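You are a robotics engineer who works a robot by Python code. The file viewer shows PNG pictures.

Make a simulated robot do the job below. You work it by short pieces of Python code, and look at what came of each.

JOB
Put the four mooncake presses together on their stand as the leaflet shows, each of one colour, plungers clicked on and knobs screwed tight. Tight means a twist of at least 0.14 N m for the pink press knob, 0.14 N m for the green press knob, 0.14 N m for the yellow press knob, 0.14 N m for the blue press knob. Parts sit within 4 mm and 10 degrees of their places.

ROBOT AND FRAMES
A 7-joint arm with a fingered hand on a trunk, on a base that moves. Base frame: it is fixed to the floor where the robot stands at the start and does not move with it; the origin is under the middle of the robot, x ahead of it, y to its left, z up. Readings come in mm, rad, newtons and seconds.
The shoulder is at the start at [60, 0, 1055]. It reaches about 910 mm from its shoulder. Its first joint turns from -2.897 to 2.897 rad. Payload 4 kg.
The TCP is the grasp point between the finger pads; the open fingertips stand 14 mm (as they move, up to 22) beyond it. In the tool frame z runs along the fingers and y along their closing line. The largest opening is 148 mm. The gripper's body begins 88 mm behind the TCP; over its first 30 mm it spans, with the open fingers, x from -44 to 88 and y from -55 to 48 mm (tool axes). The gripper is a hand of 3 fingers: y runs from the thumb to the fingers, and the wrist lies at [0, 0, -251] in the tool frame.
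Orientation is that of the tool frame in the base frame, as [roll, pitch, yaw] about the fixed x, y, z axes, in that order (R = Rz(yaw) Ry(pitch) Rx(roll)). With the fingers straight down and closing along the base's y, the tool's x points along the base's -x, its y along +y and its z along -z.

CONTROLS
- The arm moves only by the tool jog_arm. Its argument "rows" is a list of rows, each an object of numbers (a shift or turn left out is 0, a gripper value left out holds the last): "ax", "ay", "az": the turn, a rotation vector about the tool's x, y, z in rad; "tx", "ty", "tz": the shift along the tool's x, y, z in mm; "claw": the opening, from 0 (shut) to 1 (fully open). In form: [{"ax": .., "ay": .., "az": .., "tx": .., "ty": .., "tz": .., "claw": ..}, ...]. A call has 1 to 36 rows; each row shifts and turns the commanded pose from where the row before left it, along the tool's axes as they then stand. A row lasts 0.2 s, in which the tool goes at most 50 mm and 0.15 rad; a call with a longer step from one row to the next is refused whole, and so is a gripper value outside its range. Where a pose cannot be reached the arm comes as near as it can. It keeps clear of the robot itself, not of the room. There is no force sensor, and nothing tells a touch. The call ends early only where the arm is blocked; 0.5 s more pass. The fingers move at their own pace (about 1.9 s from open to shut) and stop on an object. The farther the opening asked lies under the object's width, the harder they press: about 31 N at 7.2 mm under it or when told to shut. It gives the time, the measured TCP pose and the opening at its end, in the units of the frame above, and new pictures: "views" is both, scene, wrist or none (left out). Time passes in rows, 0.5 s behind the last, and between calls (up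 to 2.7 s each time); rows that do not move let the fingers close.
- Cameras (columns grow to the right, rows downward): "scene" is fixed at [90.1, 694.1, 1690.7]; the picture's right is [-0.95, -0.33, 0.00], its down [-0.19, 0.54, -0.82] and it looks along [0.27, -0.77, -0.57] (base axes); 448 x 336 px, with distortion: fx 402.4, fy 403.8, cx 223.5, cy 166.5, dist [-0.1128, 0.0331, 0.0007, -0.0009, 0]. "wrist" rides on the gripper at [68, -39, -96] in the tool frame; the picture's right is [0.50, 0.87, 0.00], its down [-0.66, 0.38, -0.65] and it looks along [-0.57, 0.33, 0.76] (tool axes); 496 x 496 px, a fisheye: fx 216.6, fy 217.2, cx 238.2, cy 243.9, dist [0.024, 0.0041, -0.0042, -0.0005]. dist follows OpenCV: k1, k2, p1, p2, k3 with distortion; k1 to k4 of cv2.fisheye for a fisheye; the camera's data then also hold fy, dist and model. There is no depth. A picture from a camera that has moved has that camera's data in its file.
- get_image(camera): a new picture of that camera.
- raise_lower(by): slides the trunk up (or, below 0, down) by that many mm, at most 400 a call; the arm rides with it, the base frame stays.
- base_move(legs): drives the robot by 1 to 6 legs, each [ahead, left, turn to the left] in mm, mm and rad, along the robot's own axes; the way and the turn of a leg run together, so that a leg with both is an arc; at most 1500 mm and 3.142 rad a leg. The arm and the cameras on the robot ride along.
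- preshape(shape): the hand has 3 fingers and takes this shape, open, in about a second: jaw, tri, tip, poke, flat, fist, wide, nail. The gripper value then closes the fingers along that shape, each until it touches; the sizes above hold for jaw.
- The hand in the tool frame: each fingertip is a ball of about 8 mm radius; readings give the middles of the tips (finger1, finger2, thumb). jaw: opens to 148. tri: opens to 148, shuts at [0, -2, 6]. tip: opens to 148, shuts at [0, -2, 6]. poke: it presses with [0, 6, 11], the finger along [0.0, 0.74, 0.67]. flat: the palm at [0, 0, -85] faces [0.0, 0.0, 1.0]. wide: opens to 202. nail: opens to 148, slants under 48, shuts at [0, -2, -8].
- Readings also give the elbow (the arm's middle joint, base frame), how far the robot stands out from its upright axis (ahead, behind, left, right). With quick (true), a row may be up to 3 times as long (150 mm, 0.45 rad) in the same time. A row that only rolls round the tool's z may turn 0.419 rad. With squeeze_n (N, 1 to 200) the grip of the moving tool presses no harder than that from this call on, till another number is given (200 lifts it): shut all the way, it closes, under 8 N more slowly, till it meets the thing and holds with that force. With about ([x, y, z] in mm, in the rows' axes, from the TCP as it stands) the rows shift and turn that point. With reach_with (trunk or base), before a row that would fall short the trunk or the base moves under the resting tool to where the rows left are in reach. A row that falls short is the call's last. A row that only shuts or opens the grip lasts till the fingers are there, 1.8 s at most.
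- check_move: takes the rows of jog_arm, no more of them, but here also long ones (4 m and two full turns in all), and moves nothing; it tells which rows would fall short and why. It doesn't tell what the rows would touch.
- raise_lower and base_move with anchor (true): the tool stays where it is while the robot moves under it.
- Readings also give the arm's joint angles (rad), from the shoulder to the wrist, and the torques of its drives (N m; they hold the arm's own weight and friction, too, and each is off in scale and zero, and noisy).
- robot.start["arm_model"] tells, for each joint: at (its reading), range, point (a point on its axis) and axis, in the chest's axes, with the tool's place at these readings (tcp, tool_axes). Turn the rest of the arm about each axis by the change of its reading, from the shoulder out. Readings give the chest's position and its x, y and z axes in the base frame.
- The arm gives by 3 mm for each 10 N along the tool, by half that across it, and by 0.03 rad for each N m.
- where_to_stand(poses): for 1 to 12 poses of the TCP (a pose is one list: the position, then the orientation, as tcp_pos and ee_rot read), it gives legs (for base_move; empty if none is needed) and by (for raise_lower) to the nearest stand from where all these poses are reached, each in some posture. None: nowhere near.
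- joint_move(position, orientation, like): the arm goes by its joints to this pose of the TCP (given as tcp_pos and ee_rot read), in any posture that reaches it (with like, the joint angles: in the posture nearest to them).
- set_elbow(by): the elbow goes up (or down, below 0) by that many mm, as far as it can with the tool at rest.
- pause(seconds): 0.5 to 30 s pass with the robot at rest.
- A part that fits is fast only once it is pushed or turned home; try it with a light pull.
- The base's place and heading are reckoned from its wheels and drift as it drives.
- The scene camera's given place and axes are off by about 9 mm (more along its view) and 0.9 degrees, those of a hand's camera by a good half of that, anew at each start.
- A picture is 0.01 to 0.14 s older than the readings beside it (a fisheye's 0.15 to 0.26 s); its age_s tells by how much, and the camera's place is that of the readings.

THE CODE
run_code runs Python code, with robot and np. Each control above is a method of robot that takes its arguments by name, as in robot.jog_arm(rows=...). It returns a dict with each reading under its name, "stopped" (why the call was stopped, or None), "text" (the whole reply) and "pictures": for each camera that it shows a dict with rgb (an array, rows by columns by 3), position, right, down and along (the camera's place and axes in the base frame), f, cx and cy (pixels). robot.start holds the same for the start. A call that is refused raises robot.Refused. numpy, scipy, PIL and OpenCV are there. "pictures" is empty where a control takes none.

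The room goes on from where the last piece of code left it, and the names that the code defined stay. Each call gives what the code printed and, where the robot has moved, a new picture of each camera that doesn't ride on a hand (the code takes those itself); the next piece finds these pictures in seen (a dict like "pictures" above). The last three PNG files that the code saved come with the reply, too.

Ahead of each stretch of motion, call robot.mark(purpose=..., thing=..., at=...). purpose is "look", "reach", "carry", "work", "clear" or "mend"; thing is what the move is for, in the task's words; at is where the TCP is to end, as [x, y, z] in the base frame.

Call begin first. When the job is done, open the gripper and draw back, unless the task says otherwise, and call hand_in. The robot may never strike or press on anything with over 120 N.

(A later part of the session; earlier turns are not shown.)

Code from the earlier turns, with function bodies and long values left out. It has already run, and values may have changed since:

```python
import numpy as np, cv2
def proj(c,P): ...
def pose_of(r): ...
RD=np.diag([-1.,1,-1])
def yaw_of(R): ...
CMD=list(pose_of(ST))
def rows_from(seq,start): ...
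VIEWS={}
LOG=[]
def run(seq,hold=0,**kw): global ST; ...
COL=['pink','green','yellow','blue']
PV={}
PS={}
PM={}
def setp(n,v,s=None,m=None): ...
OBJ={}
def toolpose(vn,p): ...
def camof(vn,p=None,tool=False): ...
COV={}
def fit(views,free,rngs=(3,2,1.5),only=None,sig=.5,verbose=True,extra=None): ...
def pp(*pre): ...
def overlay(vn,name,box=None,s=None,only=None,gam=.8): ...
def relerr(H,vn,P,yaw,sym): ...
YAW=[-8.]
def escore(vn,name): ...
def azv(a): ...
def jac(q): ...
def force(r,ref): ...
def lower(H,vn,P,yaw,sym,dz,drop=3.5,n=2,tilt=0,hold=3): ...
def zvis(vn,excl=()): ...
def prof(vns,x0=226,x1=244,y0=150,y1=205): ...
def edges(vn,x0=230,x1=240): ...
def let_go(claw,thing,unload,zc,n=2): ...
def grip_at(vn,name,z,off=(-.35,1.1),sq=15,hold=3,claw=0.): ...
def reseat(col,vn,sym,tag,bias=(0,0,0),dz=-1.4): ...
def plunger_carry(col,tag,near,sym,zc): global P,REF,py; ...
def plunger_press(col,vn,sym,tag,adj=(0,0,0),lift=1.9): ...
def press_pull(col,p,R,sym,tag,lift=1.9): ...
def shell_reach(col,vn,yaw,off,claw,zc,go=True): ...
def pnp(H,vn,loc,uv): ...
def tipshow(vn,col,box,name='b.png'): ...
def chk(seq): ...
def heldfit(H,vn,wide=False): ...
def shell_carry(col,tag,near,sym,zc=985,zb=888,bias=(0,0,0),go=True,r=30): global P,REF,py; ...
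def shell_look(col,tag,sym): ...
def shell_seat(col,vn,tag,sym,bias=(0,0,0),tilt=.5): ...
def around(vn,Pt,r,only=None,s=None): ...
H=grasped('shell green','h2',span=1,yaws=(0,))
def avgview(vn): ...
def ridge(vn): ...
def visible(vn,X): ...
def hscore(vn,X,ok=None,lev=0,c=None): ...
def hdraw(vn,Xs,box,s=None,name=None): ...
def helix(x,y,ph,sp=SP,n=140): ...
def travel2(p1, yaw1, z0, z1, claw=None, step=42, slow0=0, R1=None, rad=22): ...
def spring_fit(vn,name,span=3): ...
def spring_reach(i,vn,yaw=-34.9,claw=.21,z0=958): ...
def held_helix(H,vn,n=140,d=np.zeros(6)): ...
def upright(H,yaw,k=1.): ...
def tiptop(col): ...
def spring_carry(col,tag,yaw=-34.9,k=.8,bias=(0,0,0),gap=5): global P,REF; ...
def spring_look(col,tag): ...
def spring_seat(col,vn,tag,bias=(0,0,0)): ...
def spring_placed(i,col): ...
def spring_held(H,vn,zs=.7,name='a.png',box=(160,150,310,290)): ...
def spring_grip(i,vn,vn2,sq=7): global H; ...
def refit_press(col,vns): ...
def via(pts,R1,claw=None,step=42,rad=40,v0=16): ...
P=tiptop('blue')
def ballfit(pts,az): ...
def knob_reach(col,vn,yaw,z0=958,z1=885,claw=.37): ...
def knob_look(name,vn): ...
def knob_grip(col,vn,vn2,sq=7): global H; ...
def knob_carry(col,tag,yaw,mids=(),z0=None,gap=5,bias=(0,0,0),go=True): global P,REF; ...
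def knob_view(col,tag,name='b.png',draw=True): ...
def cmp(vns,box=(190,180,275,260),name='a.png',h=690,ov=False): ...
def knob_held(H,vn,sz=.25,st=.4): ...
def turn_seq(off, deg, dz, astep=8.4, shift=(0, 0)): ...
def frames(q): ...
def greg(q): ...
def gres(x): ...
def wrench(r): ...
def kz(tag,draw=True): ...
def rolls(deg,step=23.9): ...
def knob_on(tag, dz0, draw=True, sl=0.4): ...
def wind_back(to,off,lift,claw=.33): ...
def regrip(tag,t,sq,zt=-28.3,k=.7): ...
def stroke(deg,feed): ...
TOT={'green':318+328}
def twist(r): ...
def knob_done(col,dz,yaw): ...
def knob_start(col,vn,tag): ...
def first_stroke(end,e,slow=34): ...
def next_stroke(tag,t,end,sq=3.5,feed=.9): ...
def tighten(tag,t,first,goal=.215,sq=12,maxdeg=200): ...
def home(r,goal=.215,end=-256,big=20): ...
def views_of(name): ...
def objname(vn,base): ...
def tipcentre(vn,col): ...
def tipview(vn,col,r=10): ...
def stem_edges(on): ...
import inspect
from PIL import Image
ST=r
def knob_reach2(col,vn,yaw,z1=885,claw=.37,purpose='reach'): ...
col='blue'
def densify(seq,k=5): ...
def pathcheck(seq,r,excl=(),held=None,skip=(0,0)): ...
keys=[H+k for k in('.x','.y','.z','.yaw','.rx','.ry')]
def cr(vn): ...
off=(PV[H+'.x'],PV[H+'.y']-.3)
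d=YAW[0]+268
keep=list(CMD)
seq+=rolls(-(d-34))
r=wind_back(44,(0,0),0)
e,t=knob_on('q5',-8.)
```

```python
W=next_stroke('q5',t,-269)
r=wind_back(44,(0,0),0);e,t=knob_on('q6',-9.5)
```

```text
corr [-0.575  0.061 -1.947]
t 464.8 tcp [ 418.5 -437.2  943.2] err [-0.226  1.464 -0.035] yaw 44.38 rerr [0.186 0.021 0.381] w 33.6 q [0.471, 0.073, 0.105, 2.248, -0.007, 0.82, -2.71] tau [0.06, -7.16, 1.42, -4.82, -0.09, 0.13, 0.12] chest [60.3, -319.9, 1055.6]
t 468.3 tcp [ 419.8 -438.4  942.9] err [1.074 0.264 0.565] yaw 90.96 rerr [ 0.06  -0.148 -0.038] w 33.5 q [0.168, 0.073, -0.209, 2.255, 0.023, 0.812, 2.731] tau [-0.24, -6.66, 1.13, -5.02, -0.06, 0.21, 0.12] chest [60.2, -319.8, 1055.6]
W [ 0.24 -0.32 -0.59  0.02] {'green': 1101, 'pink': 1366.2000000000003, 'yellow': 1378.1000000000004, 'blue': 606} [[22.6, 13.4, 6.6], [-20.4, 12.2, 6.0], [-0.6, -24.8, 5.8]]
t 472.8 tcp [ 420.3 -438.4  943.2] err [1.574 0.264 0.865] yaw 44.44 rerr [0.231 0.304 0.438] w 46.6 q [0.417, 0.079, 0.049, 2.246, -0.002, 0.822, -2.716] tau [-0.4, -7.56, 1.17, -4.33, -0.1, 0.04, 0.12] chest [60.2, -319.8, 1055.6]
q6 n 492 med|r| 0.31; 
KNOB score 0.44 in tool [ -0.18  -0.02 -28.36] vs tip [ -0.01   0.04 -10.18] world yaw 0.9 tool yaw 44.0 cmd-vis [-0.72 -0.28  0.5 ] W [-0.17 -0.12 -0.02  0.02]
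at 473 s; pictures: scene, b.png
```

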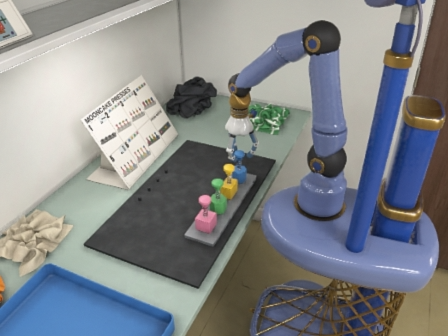

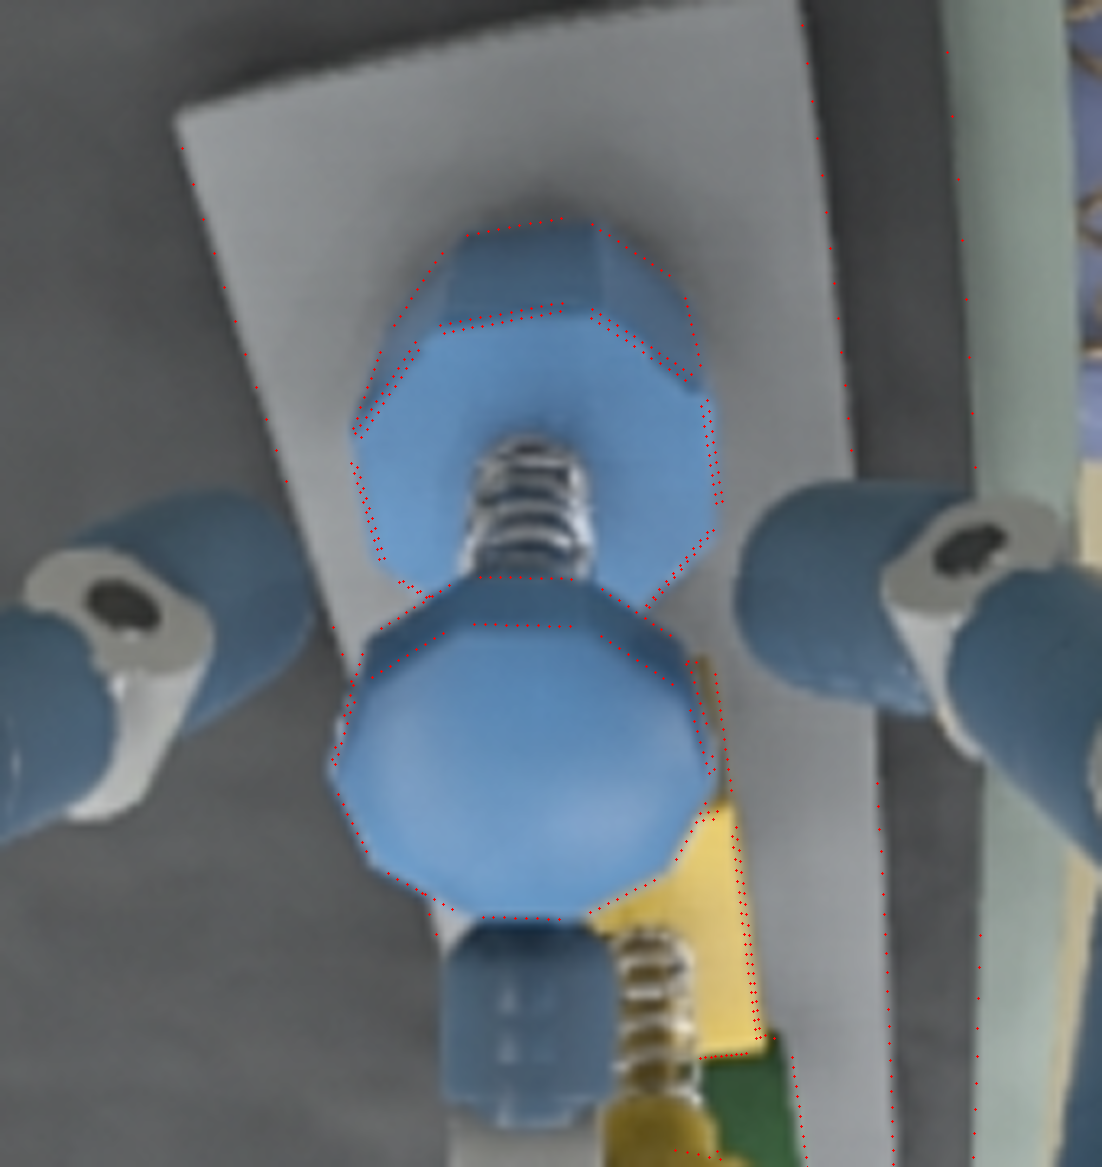

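```python
W=next_stroke('q6',t,-269)
r=wind_back(44,(0,0),0);e,t=knob_on('q7',-11.)
```

```text
corr [ 0. -0.  0.]
t 473.9 tcp [ 420.3 -438.4  942.9] err [1.574 0.264 0.565] yaw 43.98 rerr [ 0.188  0.102 -0.02 ] w 32.3 q [0.417, 0.079, 0.049, 2.248, -0.002, 0.82, -2.71] tau [-0.01, -6.92, 1.36, -4.61, -0.14, 0.03, 0.11] chest [60.3, -319.9, 1055.6]
t 477.3 tcp [ 419.4 -437.6  942.8] err [0.674 1.064 1.365] yaw 91.02 rerr [-0.056 -0.092  0.02 ] w 33.5 q [0.115, 0.079, -0.262, 2.253, 0.03, 0.813, 2.723] tau [-0.11, -6.94, 1.23, -5.03, -0.08, 0.0, 0.12] chest [60.3, -319.8, 1055.6]
W [-0.44  0.02 -0.33  0.02] {'green': 1101, 'pink': 1366.2000000000003, 'yellow': 1378.1000000000004, 'blue': 919} [[22.1, 13.0, 5.7], [-21.5, 12.0, 6.3], [0.5, -25.4, 5.8]]
t 481.9 tcp [ 419.1 -437.2  943.1] err [0.374 1.464 1.665] yaw 44.27 rerr [0.15  0.305 0.266] w 47.9 q [0.382, 0.079, 0.014, 2.248, 0.002, 0.82, -2.717] tau [-0.24, -7.33, 1.26, -4.43, -0.07, 0.06, 0.13] chest [60.3, -319.9, 1055.6]
q7 n 498 med|r| 0.31; 
KNOB score 0.46 in tool [ -0.14  -0.77 -28.86] vs tip [ -0.06   0.14 -11.11] world yaw 14.1 tool yaw 44.0 cmd-vis [-0.12 -0.89  0.02] W [-0.18 -0.18  0.14  0.03]
at 482 s; pictures: scene, b.png
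```

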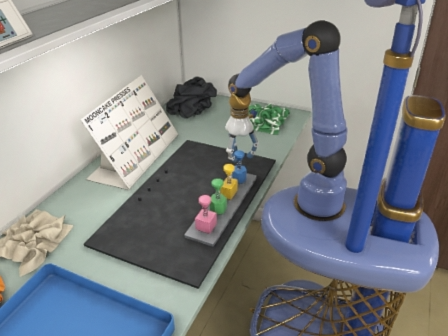

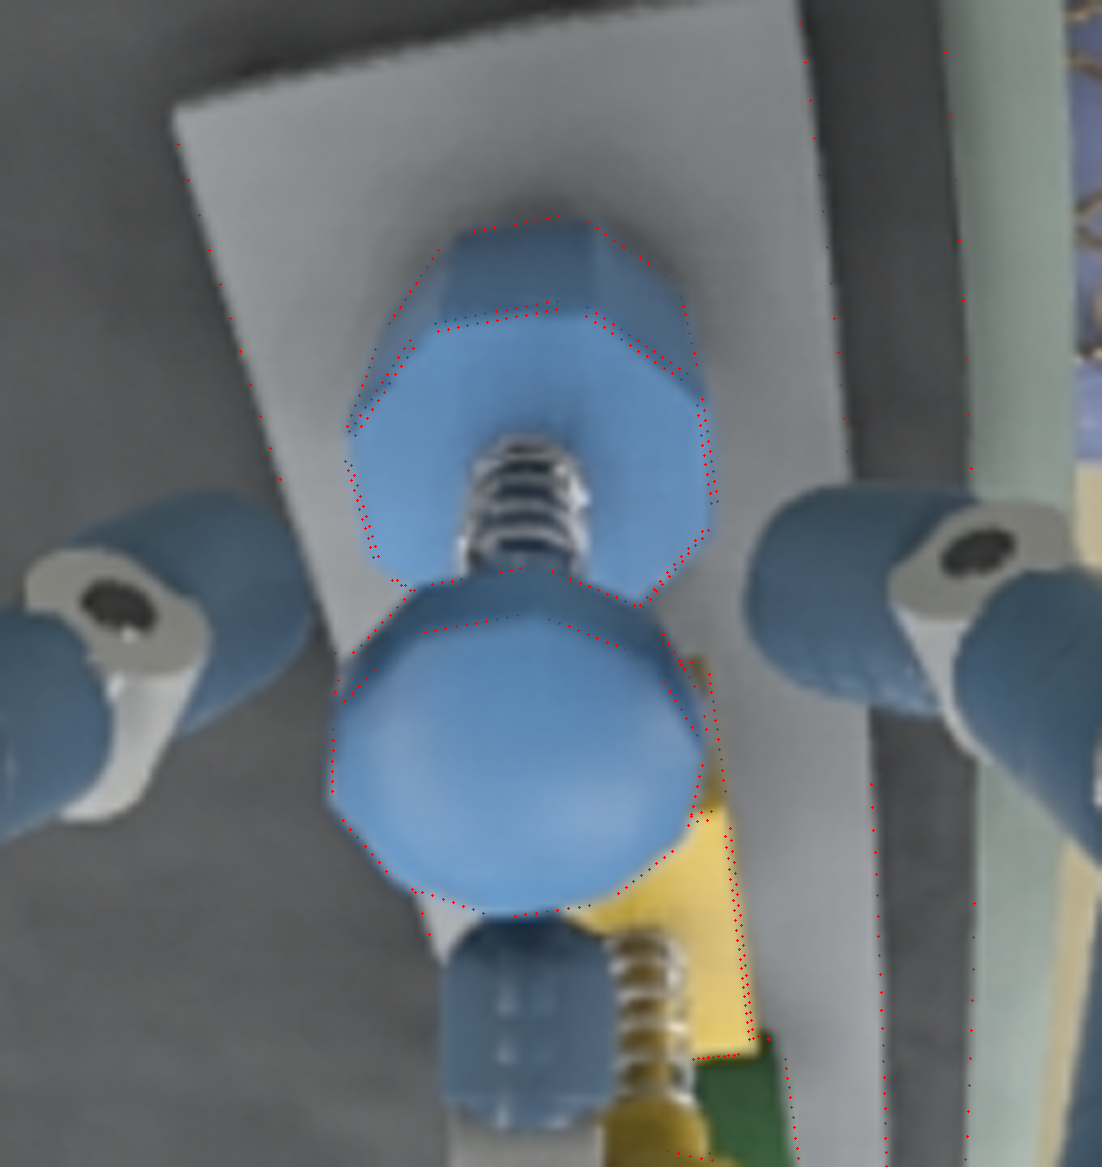

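```python
W=next_stroke('q7',t,-269)
print('twist',twist(ST))
```

```text
corr [ 0.478 -0.53   0.   ]
t 483.1 tcp [ 419.4 -438.1  942.6] err [0.196 1.094 1.165] yaw 44.04 rerr [0.23  0.223 0.037] w 33.8 q [0.384, 0.08, 0.012, 2.248, 0.002, 0.819, -2.716] tau [-0.11, -6.95, 1.32, -4.66, -0.12, -0.02, 0.09] chest [60.3, -319.8, 1055.6]
t 486.6 tcp [ 420.2 -439.3  940.9] err [ 0.996 -0.106  0.365] yaw 91.36 rerr [ 0.063 -0.262  0.363] w 33.6 q [0.08, 0.079, -0.304, 2.255, 0.037, 0.806, 2.709] tau [0.22, -6.52, 1.48, -4.69, -0.02, 0.14, 0.18] chest [60.1, -319.8, 1055.6]
W [ 0.04 -0.28  0.32  0.08] {'green': 1101, 'pink': 1366.2000000000003, 'yellow': 1378.1000000000004, 'blue': 1232} [[21.7, 10.4, 6.5], [-21.1, 15.0, 5.4], [-0.4, -24.8, 6.2]]
twist 0.06999999999999999
at 487 s; pictures: scene
```

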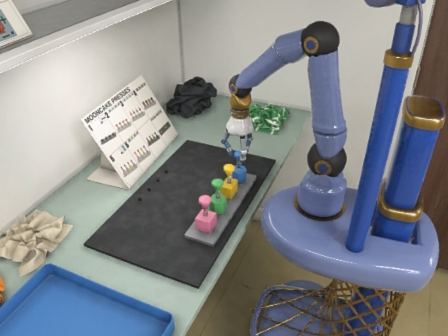

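```python
r=wind_back(-130,(0,0),0);e,t=knob_on('q8',-12.)
```

```text
t 489.7 tcp [ 420.4 -438.9  941.1] err [1.196 0.294 0.565] yaw -129.81 rerr [ 0.191 -0.129  0.191] w 48.3 q [0.209, 0.079, -0.168, 2.253, 0.023, 0.812, 0.297] tau [-0.1, -6.6, 0.99, -4.77, -0.09, 0.18, 0.12] chest [60.2, -319.8, 1055.6]
q8 n 586 med|r| 0.28; 
KNOB score 0.34 in tool [  0.55   0.02 -28.67] vs tip [  0.06  -0.02 -11.73] world yaw 4.3 tool yaw -130.0 cmd-vis [-0.31 -1.23 -0.06] W [0.05 0.12 0.26 0.02]
at 490 s; pictures: scene, b.png
```

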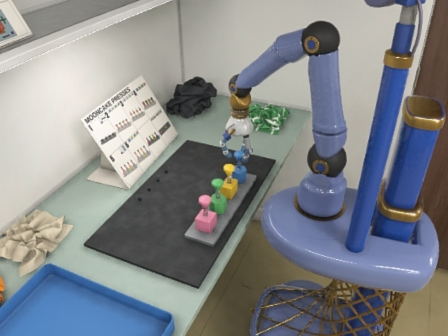

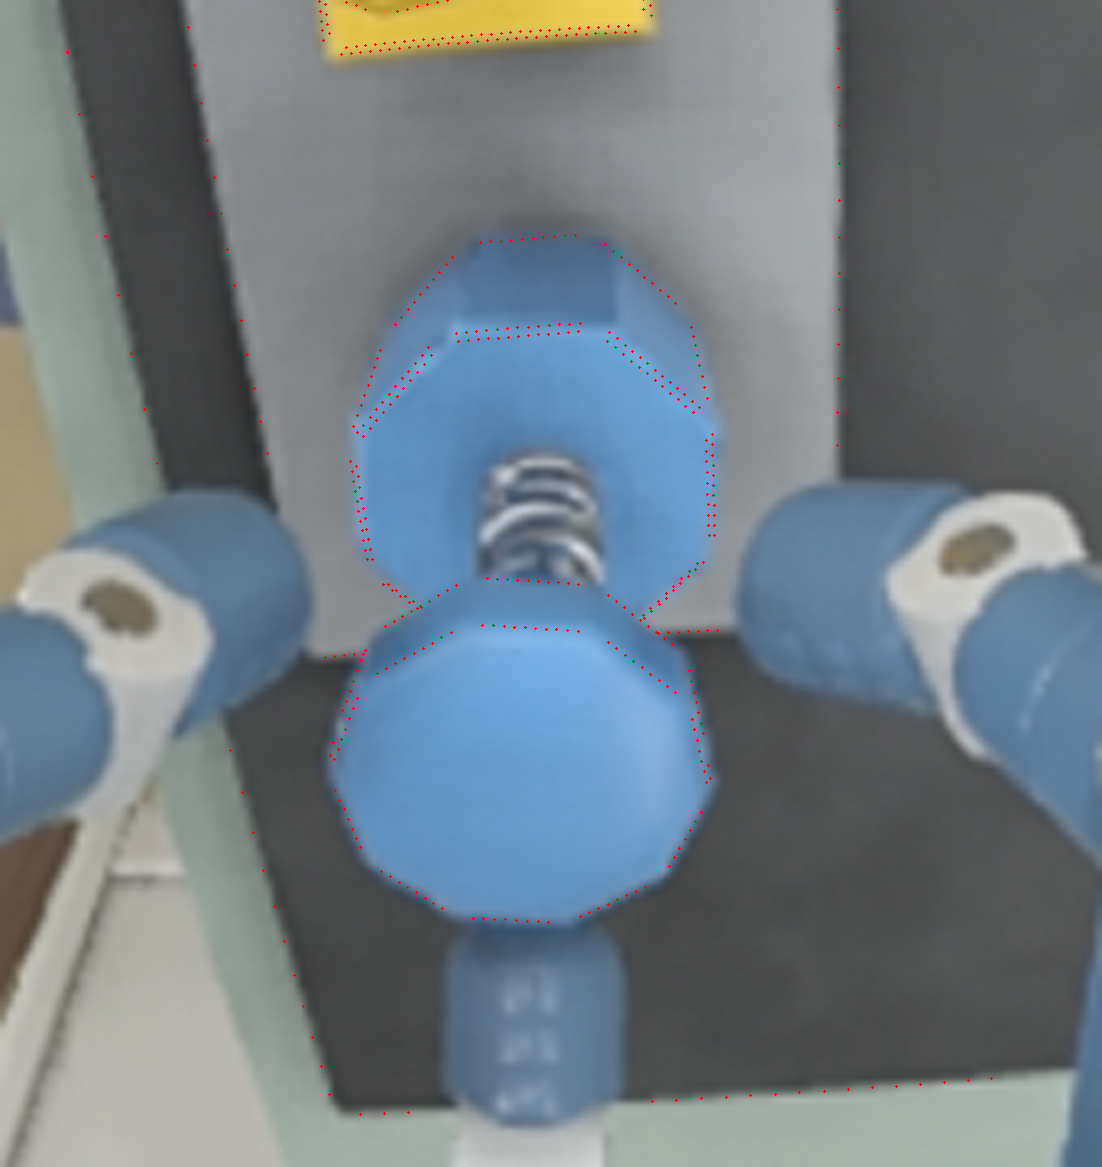

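```python
r=run(regrip('q8',t,12),squeeze_n=12);print('twist',twist(r))
r=run(rolls(-14));TOT[col]+=14;print('twist %.2f'%twist(r))
ok=home(r,goal=.225,end=-268,big=12);print(ok,TOT,ST['fingertips'],wrench(ST).round(2))
```

```text
corr [-0.415 -0.243  0.   ]
t 491.0 tcp [ 420.2 -439.   941.2] err [1.41  0.437 0.665] yaw -130.04 rerr [ 0.103  0.033 -0.038] w 32.9 q [0.209, 0.079, -0.169, 2.251, 0.021, 0.812, 0.302] tau [-0.03, -6.61, 1.19, -4.59, 0.02, -0.01, 0.07] chest [60.2, -319.8, 1055.6]
twist -0.039999999999999994
t 491.7 tcp [ 418.5 -439.4  940.8] err [-0.29   0.037  0.265] yaw -143.67 rerr [0.074 0.054 0.326] w 32.4 q [0.197, 0.08, -0.183, 2.251, 0.021, 0.813, 0.539] tau [-0.72, -7.1, 1.63, -5.94, 0.57, -0.46, 0.37] chest [59.9, -319.9, 1055.6]
twist 0.26
final twist 0.255
True {'green': 1101, 'pink': 1366.2000000000003, 'yellow': 1378.1000000000004, 'blue': 1246} [[23.6, 9.3, 4.8], [-16.9, 15.0, 6.1], [0.1, -24.2, 6.8]] [-3.32 -1.4   0.08  0.27]
at 492 s; pictures: scene
```

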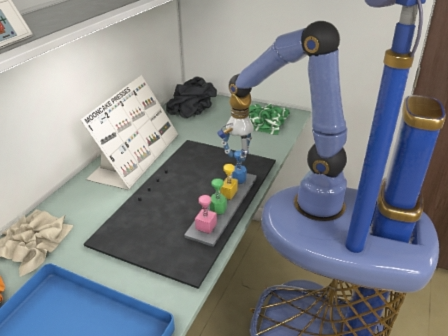

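```python
for r in LOG:
    if r['t']>285:
        p,R=pose_of(r);tw=twist(r);ft=np.array(r['fingertips'])
        ang=np.degrees(np.arctan2(ft[0,1]-ft[1,1],ft[0,0]-ft[1,0]))
        if r['grip_width']<40 and abs(p[0]-430)<25: print('%.1f y%.0f z%.1f yaw %.1f q7 %.1f tw %.2f w %.1f skew %.1f'%(r['t'],p[1],p[2],yaw_of(R),np.degrees(r['joint angles'][6]),tw,r['grip_width'],ang))
e,t=knob_on('q9',-12.)
```

```text
286.4 y-258 z944.9 yaw -9.9 q7 -72.3 tw 0.03 w 33.4 skew 0.3
287.8 y-258 z944.8 yaw -92.1 q7 8.3 tw 0.00 w 33.4 skew -0.3
289.2 y-260 z945.3 yaw -174.1 q7 86.9 tw -0.02 w 33.4 skew 0.4
290.6 y-259 z943.4 yaw 103.9 q7 157.1 tw -0.01 w 32.9 skew 0.3
297.3 y-260 z943.0 yaw 78.0 q7 -160.6 tw -0.02 w 33.8 skew -0.4
298.9 y-260 z942.8 yaw -9.1 q7 -73.7 tw 0.05 w 33.0 skew -1.7
300.4 y-258 z942.4 yaw -95.9 q7 11.2 tw 0.03 w 32.8 skew -1.7
302.2 y-260 z942.5 yaw 176.8 q7 94.1 tw -0.02 w 32.7 skew -1.7
303.7 y-260 z942.4 yaw 89.8 q7 160.0 tw 0.06 w 32.8 skew -1.7
310.7 y-258 z941.3 yaw 72.1 q7 -154.9 tw -0.01 w 34.9 skew -1.5
311.6 y-258 z941.1 yaw 58.1 q7 -141.1 tw -0.02 w 35.7 skew -1.5
313.3 y-258 z940.9 yaw -21.9 q7 -62.4 tw 0.09 w 35.9 skew -3.9
314.5 y-258 z940.7 yaw -26.9 q7 -57.5 tw 0.15 w 35.3 skew -4.0
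315.0 y-258 z940.7 yaw -31.7 q7 -52.8 tw 0.21 w 35.3 skew -4.0
315.5 y-258 z940.6 yaw -36.4 q7 -48.0 tw 0.25 w 35.7 skew -1.5
326.0 y-168 z957.5 yaw 69.9 q7 -137.2 tw -0.03 w 33.4 skew 0.8
327.1 y-168 z950.6 yaw 69.9 q7 -137.8 tw 0.00 w 33.4 skew 0.8
328.0 y-169 z945.5 yaw 69.8 q7 -137.9 tw 0.01 w 33.4 skew 0.0
332.0 y-168 z943.9 yaw 107.9 q7 158.7 tw 0.02 w 33.7 skew 1.4
338.2 y-169 z944.0 yaw 80.0 q7 -147.6 tw 0.00 w 34.0 skew 0.0
341.9 y-168 z943.8 yaw 109.9 q7 158.3 tw -0.01 w 32.7 skew 2.2
347.7 y-168 z942.6 yaw 88.0 q7 -155.1 tw 0.00 w 30.4 skew 1.2
351.4 y-168 z942.4 yaw 109.9 q7 158.0 tw -0.02 w 32.1 skew 0.8
357.3 y-169 z940.8 yaw 29.9 q7 -99.7 tw -0.02 w 35.0 skew -0.5
358.7 y-170 z940.4 yaw -42.1 q7 -29.2 tw 0.02 w 35.1 skew 0.4
359.3 y-170 z940.4 yaw -56.0 q7 -16.9 tw -0.01 w 35.1 skew 0.7
359.9 y-170 z940.6 yaw -69.9 q7 -3.5 tw 0.00 w 34.3 skew 2.5
360.6 y-170 z942.3 yaw -84.0 q7 9.9 tw -0.02 w 34.3 skew 2.5
361.3 y-170 z942.4 yaw -98.0 q7 23.7 tw -0.01 w 34.0 skew 2.5
361.9 y-170 z942.3 yaw -111.9 q7 37.3 tw 0.03 w 34.4 skew 0.4
362.6 y-168 z941.7 yaw -126.0 q7 49.7 tw 0.00 w 34.7 skew 0.4
363.3 y-168 z941.8 yaw -140.0 q7 62.7 tw 0.04 w 34.2 skew 0.4
363.9 y-169 z941.4 yaw -154.0 q7 75.7 tw 0.02 w 33.7 skew 2.1
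364.8 y-169 z941.6 yaw -167.8 q7 88.9 tw 0.01 w 33.7 skew 1.0
365.5 y-168 z941.2 yaw 178.0 q7 101.6 tw -0.02 w 33.8 skew 1.0
366.2 y-169 z941.1 yaw 158.2 q7 118.0 tw -0.03 w 34.1 skew 1.0
367.0 y-168 z941.1 yaw 137.8 q7 135.7 tw -0.02 w 33.5 skew 1.0
367.7 y-168 z941.1 yaw 117.9 q7 152.2 tw 0.02 w 33.8 skew 1.0
368.5 y-170 z941.0 yaw 98.0 q7 163.9 tw 0.00 w 33.8 skew 1.0
374.4 y-169 z940.4 yaw 60.0 q7 -128.6 tw 0.01 w 33.6 skew 1.7
375.1 y-170 z938.9 yaw 35.9 q7 -105.9 tw 0.02 w 34.0 skew -1.0
375.7 y-170 z938.8 yaw 12.3 q7 -82.9 tw 0.05 w 34.1 skew -0.4
376.4 y-170 z938.5 yaw -11.4 q7 -59.7 tw 0.14 w 34.7 skew 0.3
377.1 y-170 z938.6 yaw -19.3 q7 -51.8 tw 0.15 w 34.8 skew 0.3
377.8 y-171 z938.7 yaw -23.7 q7 -47.9 tw 0.23 w 34.8 skew 0.3
378.9 y-170 z940.0 yaw -27.1 q7 -44.4 tw 0.20 w 34.8 skew -0.3
387.6 y-347 z957.4 yaw 52.0 q7 -147.0 tw 0.02 w 34.5 skew 2.3
388.7 y-348 z948.7 yaw 51.8 q7 -147.6 tw 0.02 w 34.5 skew 2.3
389.6 y-347 z945.5 yaw 52.1 q7 -147.8 tw -0.01 w 34.5 skew 1.8
397.2 y-346 z945.2 yaw 109.9 q7 154.5 tw 0.05 w 34.5 skew 2.3
403.1 y-347 z943.0 yaw 60.0 q7 -155.8 tw -0.02 w 33.8 skew -1.2
406.6 y-348 z942.8 yaw 104.8 q7 159.2 tw -0.02 w 32.8 skew -1.2
412.4 y-349 z944.3 yaw 62.5 q7 -158.1 tw -0.05 w 31.3 skew -1.3
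415.9 y-349 z941.2 yaw 104.8 q7 158.9 tw 0.00 w 32.8 skew -1.3
421.7 y-348 z940.5 yaw 62.9 q7 -158.4 tw -0.02 w 33.3 skew 2.1
423.2 y-348 z940.6 yaw -7.3 q7 -87.8 tw -0.02 w 33.9 skew 2.3
424.1 y-349 z940.5 yaw -37.4 q7 -58.2 tw 0.01 w 34.0 skew 2.3
425.0 y-348 z940.3 yaw -67.2 q7 -28.2 tw 0.00 w 33.9 skew 2.3
425.9 y-348 z940.1 yaw -97.2 q7 2.0 tw -0.03 w 34.2 skew 2.3
426.8 y-347 z940.3 yaw -127.2 q7 31.9 tw -0.03 w 33.2 skew 2.1
427.7 y-347 z941.4 yaw -157.0 q7 61.8 tw -0.03 w 33.7 skew 0.8
428.6 y-348 z940.2 yaw 173.0 q7 91.7 tw -0.01 w 33.7 skew 0.8
429.5 y-347 z940.2 yaw 142.9 q7 121.6 tw 0.01 w 33.1 skew 0.8
430.4 y-348 z939.6 yaw 112.7 q7 151.3 tw -0.01 w 33.5 skew 0.8
435.8 y-349 z939.6 yaw 44.8 q7 -139.7 tw -0.01 w 34.1 skew -0.8
436.4 y-347 z940.4 yaw 37.0 q7 -132.0 tw 0.04 w 34.1 skew 0.5
437.1 y-347 z940.4 yaw 12.9 q7 -107.7 tw 0.00 w 34.1 skew 0.5
437.7 y-347 z940.3 yaw -11.0 q7 -83.6 tw 0.04 w 34.5 skew 0.5
438.3 y-347 z940.7 yaw -34.8 q7 -60.0 tw 0.04 w 34.6 skew 0.3
438.9 y-347 z940.7 yaw -58.4 q7 -36.4 tw 0.10 w 34.2 skew -2.6
439.5 y-347 z940.9 yaw -66.3 q7 -28.5 tw 0.13 w 33.9 skew -2.6
440.0 y-347 z941.1 yaw -74.2 q7 -20.6 tw 0.20 w 33.8 skew -2.6
440.6 y-348 z940.9 yaw -78.6 q7 -16.2 tw 0.18 w 33.8 skew -2.6
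441.3 y-348 z940.7 yaw -82.9 q7 -11.9 tw 0.20 w 33.8 skew -1.8
442.0 y-348 z940.7 yaw -87.8 q7 -7.0 tw 0.28 w 34.0 skew -1.8
453.1 y-440 z957.7 yaw 25.1 q7 -136.5 tw 0.04 w 31.9 skew -1.1
454.2 y-438 z951.8 yaw 25.1 q7 -135.7 tw -0.04 w 31.3 skew -1.1
455.2 y-438 z948.5 yaw 25.2 q7 -135.6 tw -0.04 w 32.3 skew 0.3
458.8 y-438 z947.2 yaw 92.3 q7 155.4 tw 0.04 w 32.3 skew -0.4
464.8 y-437 z943.2 yaw 44.4 q7 -155.3 tw 0.01 w 33.6 skew 1.7
468.3 y-438 z942.9 yaw 91.0 q7 156.5 tw 0.01 w 33.5 skew 1.6
473.9 y-438 z942.9 yaw 44.0 q7 -155.3 tw 0.00 w 32.3 skew 1.6
477.3 y-438 z942.8 yaw 91.0 q7 156.0 tw 0.01 w 33.5 skew 1.3
483.1 y-438 z942.6 yaw 44.0 q7 -155.6 tw -0.02 w 33.8 skew 0.4
486.6 y-439 z940.9 yaw 91.4 q7 155.2 tw 0.07 w 33.6 skew -6.1
491.0 y-439 z941.2 yaw -130.0 q7 17.3 tw -0.04 w 32.9 skew 0.0
491.7 y-439 z940.8 yaw -143.7 q7 30.9 tw 0.26 w 32.4 skew -8.0
q9 n 639 med|r| 0.23; 
KNOB score 0.33 in tool [ -1.29   0.36 -28.84] vs tip [  0.43  -0.   -11.54] world yaw 5.3 tool yaw -144.0 cmd-vis [ 0.37 -0.51 -0.43] W [-3.32 -1.4   0.08  0.27]
at 492 s; pictures: b.png
```

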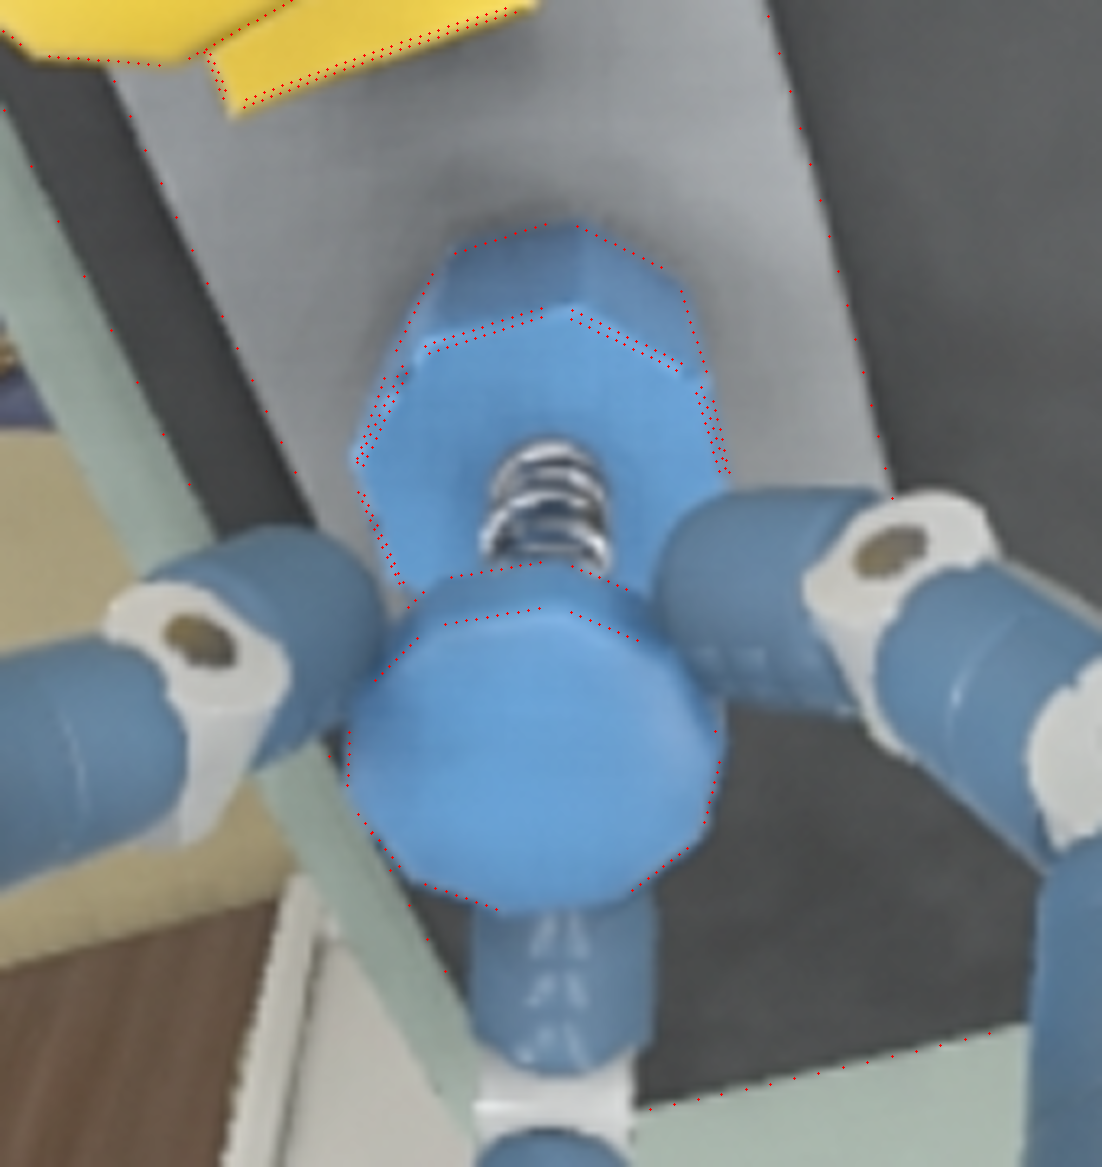

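```python
def refit_knob(vn,c,dz0=-11.3,sl=.4):
    Hn=[o for o in VIEWS[vn]['objs'] if o.startswith('H knob '+c)]
    if not Hn: return None
    Hn=Hn[0];Pc=tiptop(c);pre=OBJ[Hn]['pose'];keys=[pre+k for k in('.x','.y','.z','.yaw','.rx','.ry')];old={k:(PV[k],PM[k],PS.get(k)) for k in keys}
    tp,TR=toolpose(vn,PV);A=TR@RD;q=A.T@(Pc+[0,0,dz0]-tp);best=[]
    def lat(p): return ((A@np.array([p[k] for k in keys[:3]])+tp-Pc)[:2])/sl
    for y in (0,9,18,27):
        for dzz in (-1,0,1.5):
            for n,v,s in zip(keys,(q[0],q[1],q[2]+dzz,y,0,0),(5,5,3,10,.4,.4)): setp(n,v,s)
            fit([vn],[pre+'.'],rngs=(3,2,1.5,1.2),only=[Hn],verbose=False,extra=[lat]);best.append((escore(vn,Hn),{n:PV[n] for n in keys}))
    best.sort(key=lambda b:b[0]);b=best[0][1];e=A@np.array([b[k] for k in keys[:3]])+tp-Pc
    for k,(v,m,s) in old.items():
        PV[k]=v;PM[k]=m
        if s is not None: PS[k]=s
    print(vn,c,'score %.2f'%best[0][0],'e',e.round(2),'knob yaw %.1f'%((b[keys[3]]+yaw_of(TR))%36),'tool yaw %.1f'%yaw_of(TR),'w %.0f'%(-VIEWS[vn]['tips'][2][1]))
for pre,c in (('n','green'),('m','pink'),('o','yellow')):
    for vn in VIEWS:
        if vn[0]==pre and vn[1].isdigit() and 'objs' in VIEWS[vn] and int(''.join(ch for ch in vn[1:] if ch.isdigit()))>=(8 if pre=='n' else 5):
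            try: refit_knob(vn,c)
            except Exception as ex: print(vn,ex)
```

```text
n8 green score 0.38 e [ 0.14 -0.06 -8.14] knob yaw 4.6 tool yaw 104.4 w 25
n9 green score 0.39 e [-0.34  0.14 -8.16] knob yaw 4.8 tool yaw 72.0 w 32
n10 green score 0.36 e [-0.23  0.04 -9.47] knob yaw 1.3 tool yaw 104.0 w 25
n11 green score 0.44 e [-0.28  0.21 -9.73] knob yaw 4.2 tool yaw 78.3 w 33
n12 green score 0.47 e [ -0.88  -0.17 -10.24] knob yaw 14.2 tool yaw 90.1 w 24
n13 green score 0.38 e [ -0.44   0.15 -10.66] knob yaw 16.0 tool yaw 72.1 w 33
n14 green score 0.38 e [  0.09   0.12 -10.27] knob yaw 4.7 tool yaw 58.0 w 25
n15 green score 0.39 e [ -0.02   0.84 -10.85] knob yaw 2.1 tool yaw -21.8 w 25
n16 green score 0.43 e [  0.06   0.67 -11.27] knob yaw 24.6 tool yaw -36.3 w 24
n17 green score 0.46 e [  0.13   0.59 -11.29] knob yaw 24.6 tool yaw -36.8 w 34
m5 pink score 0.40 e [ 0.18  0.12 -8.48] knob yaw 12.3 tool yaw 79.8 w 31
m6 pink score 0.39 e [ 0.19  0.15 -9.41] knob yaw 8.3 tool yaw 88.0 w 32
m7 pink score 0.38 e [  0.16  -0.11 -10.41] knob yaw 32.6 tool yaw 30.2 w 32
m7t pink score 0.34 e [  0.24  -0.39 -11.2 ] knob yaw 3.0 tool yaw 179.6 w 23
m8 pink score 0.40 e [ -0.04  -0.24 -10.82] knob yaw 29.8 tool yaw 98.3 w 22
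m9 pink score 0.36 e [  0.25  -0.17 -11.35] knob yaw 29.7 tool yaw 60.2 w 32
m10 pink score 0.29 e [ -0.57   0.   -12.13] knob yaw 22.1 tool yaw -23.6 w 25
m11 pink score 0.34 e [  0.02   0.08 -11.48] knob yaw 19.3 tool yaw -27.5 w 33
o5 yellow score 0.32 e [ 0.05  0.29 -7.8 ] knob yaw 3.0 tool yaw 60.2 w 31
o6 yellow score 0.32 e [ 0.04  0.13 -9.06] knob yaw 13.5 tool yaw 62.7 w 32
o7 yellow score 0.34 e [  0.13   0.15 -10.39] knob yaw 20.5 tool yaw 62.7 w 32
o8 yellow score 0.37 e [  0.42   0.22 -10.05] knob yaw 0.1 tool yaw 114.3 w 24
o9 yellow score 0.38 e [ -0.14   0.01 -11.32] knob yaw 0.6 tool yaw 44.6 w 33
o10 yellow score 0.30 e [  0.17   0.29 -11.75] knob yaw 16.8 tool yaw -87.7 w 24
o11 yellow score 0.26 e [  0.27   0.02 -11.47] knob yaw 19.9 tool yaw -88.1 w 34
at 492 s; pictures: none, as the robot has not moved
```

```python
stem_edges(True)
for nm in ('knob yellow','knob green','knob pink'):
    vs=views_of(nm);print(nm,vs)
print({k:round(float(PV[k]),2) for k in PV if k.startswith('kn_') or k in('tip_h','post_h','st_t','st_h','sh_h','sp_h','sp_r')})
print({k:round(float(PV[k]),2) for k in PV if '.' not in k})
for c in COL: print(c,[round(float(PV['%s %s.z'%(k,c)]),2) for k in('plate','plunger','shell')],tiptop(c).round(2))
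```

```text
knob yellow [('r1', 128, [111, 150], 171), ('r2', 131, [103, 147], 169), ('q3', 72, [278, 278], 224), ('q4a', 72, [279, 281], 218), ('q4b', 71, [279, 284], 216), ('q5', 37, [260, 293], 219), ('q6', 38, [260, 296], 217), ('q7', 37, [259, 296], 216), ('q8', 134, [212, 74], 133), ('q9', 163, [178, 82], 137)]
knob green [('r1', 161, [224, 62], 139), ('r2', 181, [216, 56], 137), ('m3', 113, [269, 78], 148), ('m4a', 132, [275, 80], 143), ('m4b', 140, [274, 80], 137), ('m5', 162, [299, 94], 137), ('m6', 153, [320, 107], 141), ('m7', 170, [162, 91], 140), ('m8', 152, [341, 125], 146), ('m9', 134, [248, 74], 134), ('m10', 94, [103, 195], 173), ('m11', 65, [100, 199], 176), ('o9', 40, [258, 298], 215), ('o10', 165, [330, 114], 140), ('o11', 166, [330, 114], 139), ('q5', 26, [261, 329], 294)]
knob pink []
{'st_t': 12.53, 'post_h': 43.18, 'tip_h': 64.01, 'sh_h': 45.08, 'kn_sr': 10.49, 'kn_h0': 14.0, 'kn_h1': 15.59, 'kn_h': 23.83, 'kn_r': 18.01, 'sp_r': 7.82, 'sp_h': 39.58, 'kn_ch': 0.26}
{'bias': 0.1, 'mat_z': 807.17, 'mat_a': 199.54, 'mat_b': 339.4, 'mat_t': 10.0, 'st_a': 49.57, 'st_b': 189.36, 'st_t': 12.53, 'st_sp': 89.89, 'post_h': 43.18, 'boss_h': 2.44, 'pl_t': 7.97, 'stud_r': 4.63, 'stud_h': 3.98, 'pg_t': 7.58, 'rod_r': 5.18, 'rod_h': 52.07, 'tip_r': 2.99, 'tip_h': 64.01, 'sh_h': 45.08, 'post_pink': 20.33, 'post_green': 20.46, 'post_yellow': 15.47, 'post_yellowL': 25.52, 'post_blue': 20.39, 'boss_pink': 6.78, 'boss_green': 6.64, 'boss_yellow': 3.78, 'boss_yellowL': 9.61, 'boss_blue': 6.44, 'pl_pink': 20.51, 'pl_green': 20.49, 'pl_yellow': 15.53, 'pl_yellowL': 25.5, 'pl_blue': 20.59, 'pg_pink': 20.46, 'pg_green': 20.47, 'pg_yellow': 15.48, 'pg_yellowL': 25.51, 'pg_blue': 20.47, 'sh_pink': 24.27, 'sh_green': 24.25, 'sh_yellow': 19.32, 'sh_yellowL': 29.25, 'sh_blue':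 24.29, 'hole_pink': 6.06, 'hole_green': 6.21, 'hole_yellow': 5.94, 'hole_blue': 6.04, 'kn_sr': 10.49, 'kn_h0': 14.0, 'kn_h1': 15.59, 'kn_h': 23.83, 'kn_r': 18.01, 'sp_r': 7.82, 'sp_h': 39.58, 'tipR': 10.46, 'post_ch': 1.62, 'post_ci': 1.91, 'st_ch': 0.98, 'stud_rb': 6.12, 'sh_ch': 0.87, 'mat_dz': -2.23, 'kn_ch': 0.26, 'pl_g': 4.29, 'pl_go': -0.08, 'boss_ch': 0.95, 'tip_rb': 3.85, 'pg_ch': 1.12}
pink [43.18, 52.18, 18.43] [ 442.55 -169.82  923.36]
green [43.72, 52.18, 18.73] [ 434.87 -259.38  923.36]
yellow [43.61, 51.98, 18.43] [ 427.02 -348.4   923.16]
blue [43.43, 52.48, 18.73] [ 419.27 -438.43  923.66]
at 492 s; pictures: none, as the robot has not moved
```

```python
keep=dict(PV);keepS=dict(PS);keepM=dict(PM)
def zfit(nm,views,zs=1.5):
    for k,s in (('.x',1),('.y',1),('.z',zs),('.yaw',10)): setp(nm+k,PV[nm+k],s)
    fit(views,[nm+'.'],rngs=(2,1.5,1.2),only=[nm],verbose=False)
    c=nm.split()[1];print(nm,views,'x %.2f dy %.2f z %.2f yaw %.1f'%(PV[nm+'.x'],PV[nm+'.y']-(1.5-COL.index(c))*PV['st_sp'],PV[nm+'.z'],PV[nm+'.yaw']),'sd z %.2f'%COV.get(nm+'.z',0))
    PV.update(keep);PS.update(keepS);PM.update(keepM)
zfit('knob yellow',['r2','q3','q4a','q4b','q8','q9']);zfit('knob yellow',['q3','q4a','q4b','q8','q9']);zfit('knob yellow',['r2','q8','q9'])
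zfit('knob green',['m3','m4a','m4b','m5','m6','m7','m8','m9','m10','m11','o9','o10','o11']);zfit('knob green',['m3','m5','m7','m9','o10','o11']);zfit('knob green',['o9','o10','o11']);zfit('knob green',['m10','m11','m9'])
zfit('shell yellow',['r2','q3','q4a','q4b','q8','q9'])
zfit('shell green',['m3','m5','m7','m8','m9','m10','m11','o10','o11']);zfit('shell blue',['q3','q4b','q5','q8','q9','r2'])
print([ (vn,round(yaw_of(VIEWS[vn]['R']))) for vn in VIEWS if vn[0] in 'oq' and vn[1].isdigit() and 'R' in VIEWS[vn]])
def crp(vn,X,h=22,f=14):
    uv=proj(camof(vn),np.array([X]))[0] if 'proj' in globals() else None
    u,v=int(round(uv[0])),int(round(uv[1]));return cv2.resize(np.clip(VIEWS[vn]['rgb'],0,255).astype(np.uint8)[v-h:v+h,u-h:u+h],None,fx=f,fy=f,interpolation=cv2.INTER_CUBIC)
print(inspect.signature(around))
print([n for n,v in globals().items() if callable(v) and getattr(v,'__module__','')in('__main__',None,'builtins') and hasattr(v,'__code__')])
```

```text
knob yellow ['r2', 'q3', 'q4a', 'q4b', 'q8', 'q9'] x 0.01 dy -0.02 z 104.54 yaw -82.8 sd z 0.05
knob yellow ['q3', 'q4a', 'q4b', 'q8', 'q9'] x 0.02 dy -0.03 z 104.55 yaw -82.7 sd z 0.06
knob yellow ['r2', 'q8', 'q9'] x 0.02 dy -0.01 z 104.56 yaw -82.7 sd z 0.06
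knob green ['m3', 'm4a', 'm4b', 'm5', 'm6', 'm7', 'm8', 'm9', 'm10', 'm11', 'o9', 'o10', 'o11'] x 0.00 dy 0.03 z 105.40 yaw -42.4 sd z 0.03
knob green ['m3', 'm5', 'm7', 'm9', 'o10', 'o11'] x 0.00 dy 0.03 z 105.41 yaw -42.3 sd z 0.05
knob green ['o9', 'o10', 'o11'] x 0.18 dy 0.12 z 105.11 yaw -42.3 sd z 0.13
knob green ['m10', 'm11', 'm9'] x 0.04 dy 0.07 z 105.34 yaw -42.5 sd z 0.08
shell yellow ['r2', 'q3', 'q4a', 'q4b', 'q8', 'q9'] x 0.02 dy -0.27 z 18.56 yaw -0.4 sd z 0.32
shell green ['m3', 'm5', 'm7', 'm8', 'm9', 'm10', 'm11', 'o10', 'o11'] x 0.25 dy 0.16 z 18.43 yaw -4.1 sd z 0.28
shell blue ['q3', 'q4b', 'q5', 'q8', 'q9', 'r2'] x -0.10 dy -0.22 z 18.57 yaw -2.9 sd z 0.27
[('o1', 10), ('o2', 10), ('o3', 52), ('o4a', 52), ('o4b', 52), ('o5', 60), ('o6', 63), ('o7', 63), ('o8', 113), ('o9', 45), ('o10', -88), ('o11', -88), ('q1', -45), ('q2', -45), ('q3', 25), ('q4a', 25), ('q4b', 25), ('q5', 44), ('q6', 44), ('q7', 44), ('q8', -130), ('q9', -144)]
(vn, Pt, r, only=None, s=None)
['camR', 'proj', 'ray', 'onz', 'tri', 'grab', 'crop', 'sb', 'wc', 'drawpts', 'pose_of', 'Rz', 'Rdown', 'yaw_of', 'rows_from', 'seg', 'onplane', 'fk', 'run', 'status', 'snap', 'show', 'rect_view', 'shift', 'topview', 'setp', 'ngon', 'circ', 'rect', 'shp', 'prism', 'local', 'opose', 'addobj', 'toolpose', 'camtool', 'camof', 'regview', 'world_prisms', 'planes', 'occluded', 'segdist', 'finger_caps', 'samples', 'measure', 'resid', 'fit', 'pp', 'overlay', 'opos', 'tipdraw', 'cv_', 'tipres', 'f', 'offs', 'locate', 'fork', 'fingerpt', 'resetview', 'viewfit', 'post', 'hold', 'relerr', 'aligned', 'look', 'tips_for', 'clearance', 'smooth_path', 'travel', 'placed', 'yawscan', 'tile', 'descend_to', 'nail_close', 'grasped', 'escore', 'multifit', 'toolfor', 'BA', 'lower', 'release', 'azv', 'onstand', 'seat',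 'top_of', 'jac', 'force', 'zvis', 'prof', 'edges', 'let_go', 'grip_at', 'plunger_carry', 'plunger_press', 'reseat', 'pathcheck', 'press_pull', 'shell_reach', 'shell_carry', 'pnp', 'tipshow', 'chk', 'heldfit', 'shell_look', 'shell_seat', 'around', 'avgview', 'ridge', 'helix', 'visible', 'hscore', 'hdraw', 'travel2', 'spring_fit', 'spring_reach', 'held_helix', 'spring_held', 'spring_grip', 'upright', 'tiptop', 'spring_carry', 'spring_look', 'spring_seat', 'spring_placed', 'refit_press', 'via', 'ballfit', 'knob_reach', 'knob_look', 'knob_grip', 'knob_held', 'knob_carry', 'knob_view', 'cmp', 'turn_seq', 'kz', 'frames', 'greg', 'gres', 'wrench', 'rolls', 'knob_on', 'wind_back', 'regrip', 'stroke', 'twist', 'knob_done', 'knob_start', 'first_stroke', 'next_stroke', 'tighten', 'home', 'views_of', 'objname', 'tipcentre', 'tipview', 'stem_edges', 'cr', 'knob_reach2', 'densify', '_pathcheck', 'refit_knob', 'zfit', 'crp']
at 492 s; pictures: none, as the robot has not moved
```

```python
def side(vn,c,z0=860,z1=942,w=24,s=9):
    cam=camof(vn);A=tiptop(c);d=cam['position']-A;d[2]=0;el=np.degrees(np.arctan2(cam['position'][2]-900,np.linalg.norm(d)));d/=np.linalg.norm(d);rt=np.cross([0,0,1.],d)
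    U,Z=np.meshgrid(np.arange(-w,w,1/s),np.arange(z1,z0,-1/s));X=np.stack([A[0]+U*rt[0],A[1]+U*rt[1],Z],-1).reshape(-1,3)
    uv=proj(cam,X).reshape(*U.shape,2).astype(np.float32);im=cv2.remap(np.clip(VIEWS[vn]['rgb'],0,255).astype(np.float32),uv[...,0],uv[...,1],cv2.INTER_CUBIC)
    im=np.ascontiguousarray((255*(np.clip(im,0,255)/255)**.8).astype(np.uint8))
    for z in (870.7,910.3,911.6): cv2.line(im,(0,int((z1-z)*s)),(30,int((z1-z)*s)),(255,0,0),1)
    cv2.putText(im,'%s %s %.0f'%(vn,c,el),(5,20),0,.6,(255,255,255),2);return im
for c,vs in (('green',[v for v in VIEWS if v[0] in 'moqr' and v[1].isdigit()]),('yellow',[v for v in VIEWS if v[0] in 'qr' and v[1].isdigit()]),('blue',[v for v in VIEWS if v[0] in 'nmor' and v[1].isdigit()])):
    o=[]
    for vn in vs:
        try: cam=camof(vn)
        except Exception: continue
        A=tiptop(c);uv=proj(cam,np.array([[A[0],A[1],900.]]))[0];d=cam['position']-[A[0],A[1],900]
        if np.hypot(*(uv-[238,244]))<235: o.append((vn,uv.round().astype(int).tolist(),round(np.degrees(np.arctan2(d[2],np.hypot(*d[:2])))),round(np.linalg.norm(d))))
    print(c,o)
Image.fromarray(np.hstack([side('m10','green'),side('o4b','green'),side('q3','yellow'),side('r2','yellow')])).save('c.png')
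```

```text
green [('r1', [228, 67], 78, 152), ('r2', [222, 61], 76, 149), ('r3', [133, 191], 52, 208), ('r4', [129, 199], 49, 197), ('r5', [107, 231], 39, 166), ('r8', [233, 190], 62, 185), ('r9', [234, 196], 60, 175), ('r10', [235, 231], 51, 137), ('r13', [334, 194], 53, 204), ('r14', [337, 201], 50, 194), ('r15', [357, 235], 41, 161), ('r18', [403, 199], 40, 257), ('r19', [409, 202], 38, 252), ('r20', [436, 231], 28, 226), ('m3', [263, 80], 84, 161), ('m4a', [270, 81], 82, 155), ('m4b', [269, 81], 83, 150), ('m5', [292, 93], 77, 149), ('m6', [309, 103], 73, 153), ('m7', [172, 90], 74, 152), ('m7t', [311, 251], 44, 209), ('m8', [325, 120], 68, 157), ('m9', [246, 78], 87, 146), ('m10', [121, 186], 52, 183), ('m11', [122, 193], 50, 185), ('o3', [238, 267], 44, 234), ('o4a', [237, 274], 42, 228), ('o4b', [238, 275], 41, 225), ('o5', [226, 276], 41, 226), ('o6', [222, 277], 41, 226), ('o7', [221, 277], 40, 225), ('o8', [151, 246], 44, 209), ('o9', [248, 279], 40, 223), ('o10', [317, 111], 71, 151), ('o11', [316, 111], 71, 151), ('q3', [300, 301], 32, 302), ('q4a', [302, 305], 31, 296), ('q4b', [302, 306], 31, 295), ('q5', [258, 317], 30, 300), ('q6', [259, 319], 29, 298), ('q7', [258, 319], 29, 298)]
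yellow [('r1', [130, 142], 56, 180), ('r2', [122, 139], 55, 178), ('r3', [63, 198], 39, 261), ('r4', [58, 205], 36, 252), ('r5', [33, 232], 27, 229), ('r8', [134, 195], 53, 206), ('r9', [129, 200], 51, 195), ('r10', [108, 234], 41, 163), ('r13', [234, 190], 62, 183), ('r14', [232, 198], 59, 174), ('r15', [229, 232], 50, 137), ('r18', [332, 192], 53, 206), ('r19', [337, 195], 51, 199), ('r20', [360, 228], 41, 164), ('q3', [276, 261], 44, 233), ('q4a', [277, 264], 43, 226), ('q4b', [278, 266], 43, 224), ('q5', [249, 275], 41, 227), ('q6', [249, 277], 40, 225), ('q7', [248, 277], 40, 224), ('q8', [218, 76], 84, 145), ('q9', [185, 83], 77, 149)]
blue [('r1', [78, 198], 38, 241), ('r2', [72, 197], 37, 240), ('r3', [19, 205], 30, 331), ('r4', [15, 210], 27, 324), ('r8', [62, 202], 39, 258), ('r9', [55, 208], 37, 249), ('r10', [30, 238], 28, 224), ('r13', [133, 193], 52, 205), ('r14', [128, 201], 49, 198), ('r15', [104, 233], 39, 167), ('r18', [232, 189], 62, 186), ('r19', [233, 192], 60, 177), ('r20', [233, 227], 51, 137), ('n1', [414, 345], 12, 191), ('n2', [415, 344], 12, 191), ('n6', [71, 236], 34, 264), ('n7', [303, 308], 31, 291), ('n15', [40, 172], 38, 236), ('n16', [54, 214], 35, 251), ('n17', [54, 215], 35, 252), ('m7t', [385, 302], 24, 352), ('o3', [225, 74], 85, 162), ('o4a', [224, 75], 85, 152), ('o4b', [226, 73], 85, 149), ('o5', [246, 75], 86, 148), ('o6', [252, 77], 86, 147), ('o7', [251, 77], 86, 146), ('o8', [342, 150], 61, 166), ('o9', [204, 79], 81, 146), ('o10', [177, 267], 41, 219), ('o11', [178, 268], 41, 219)]
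at 492 s; pictures: c.png
```

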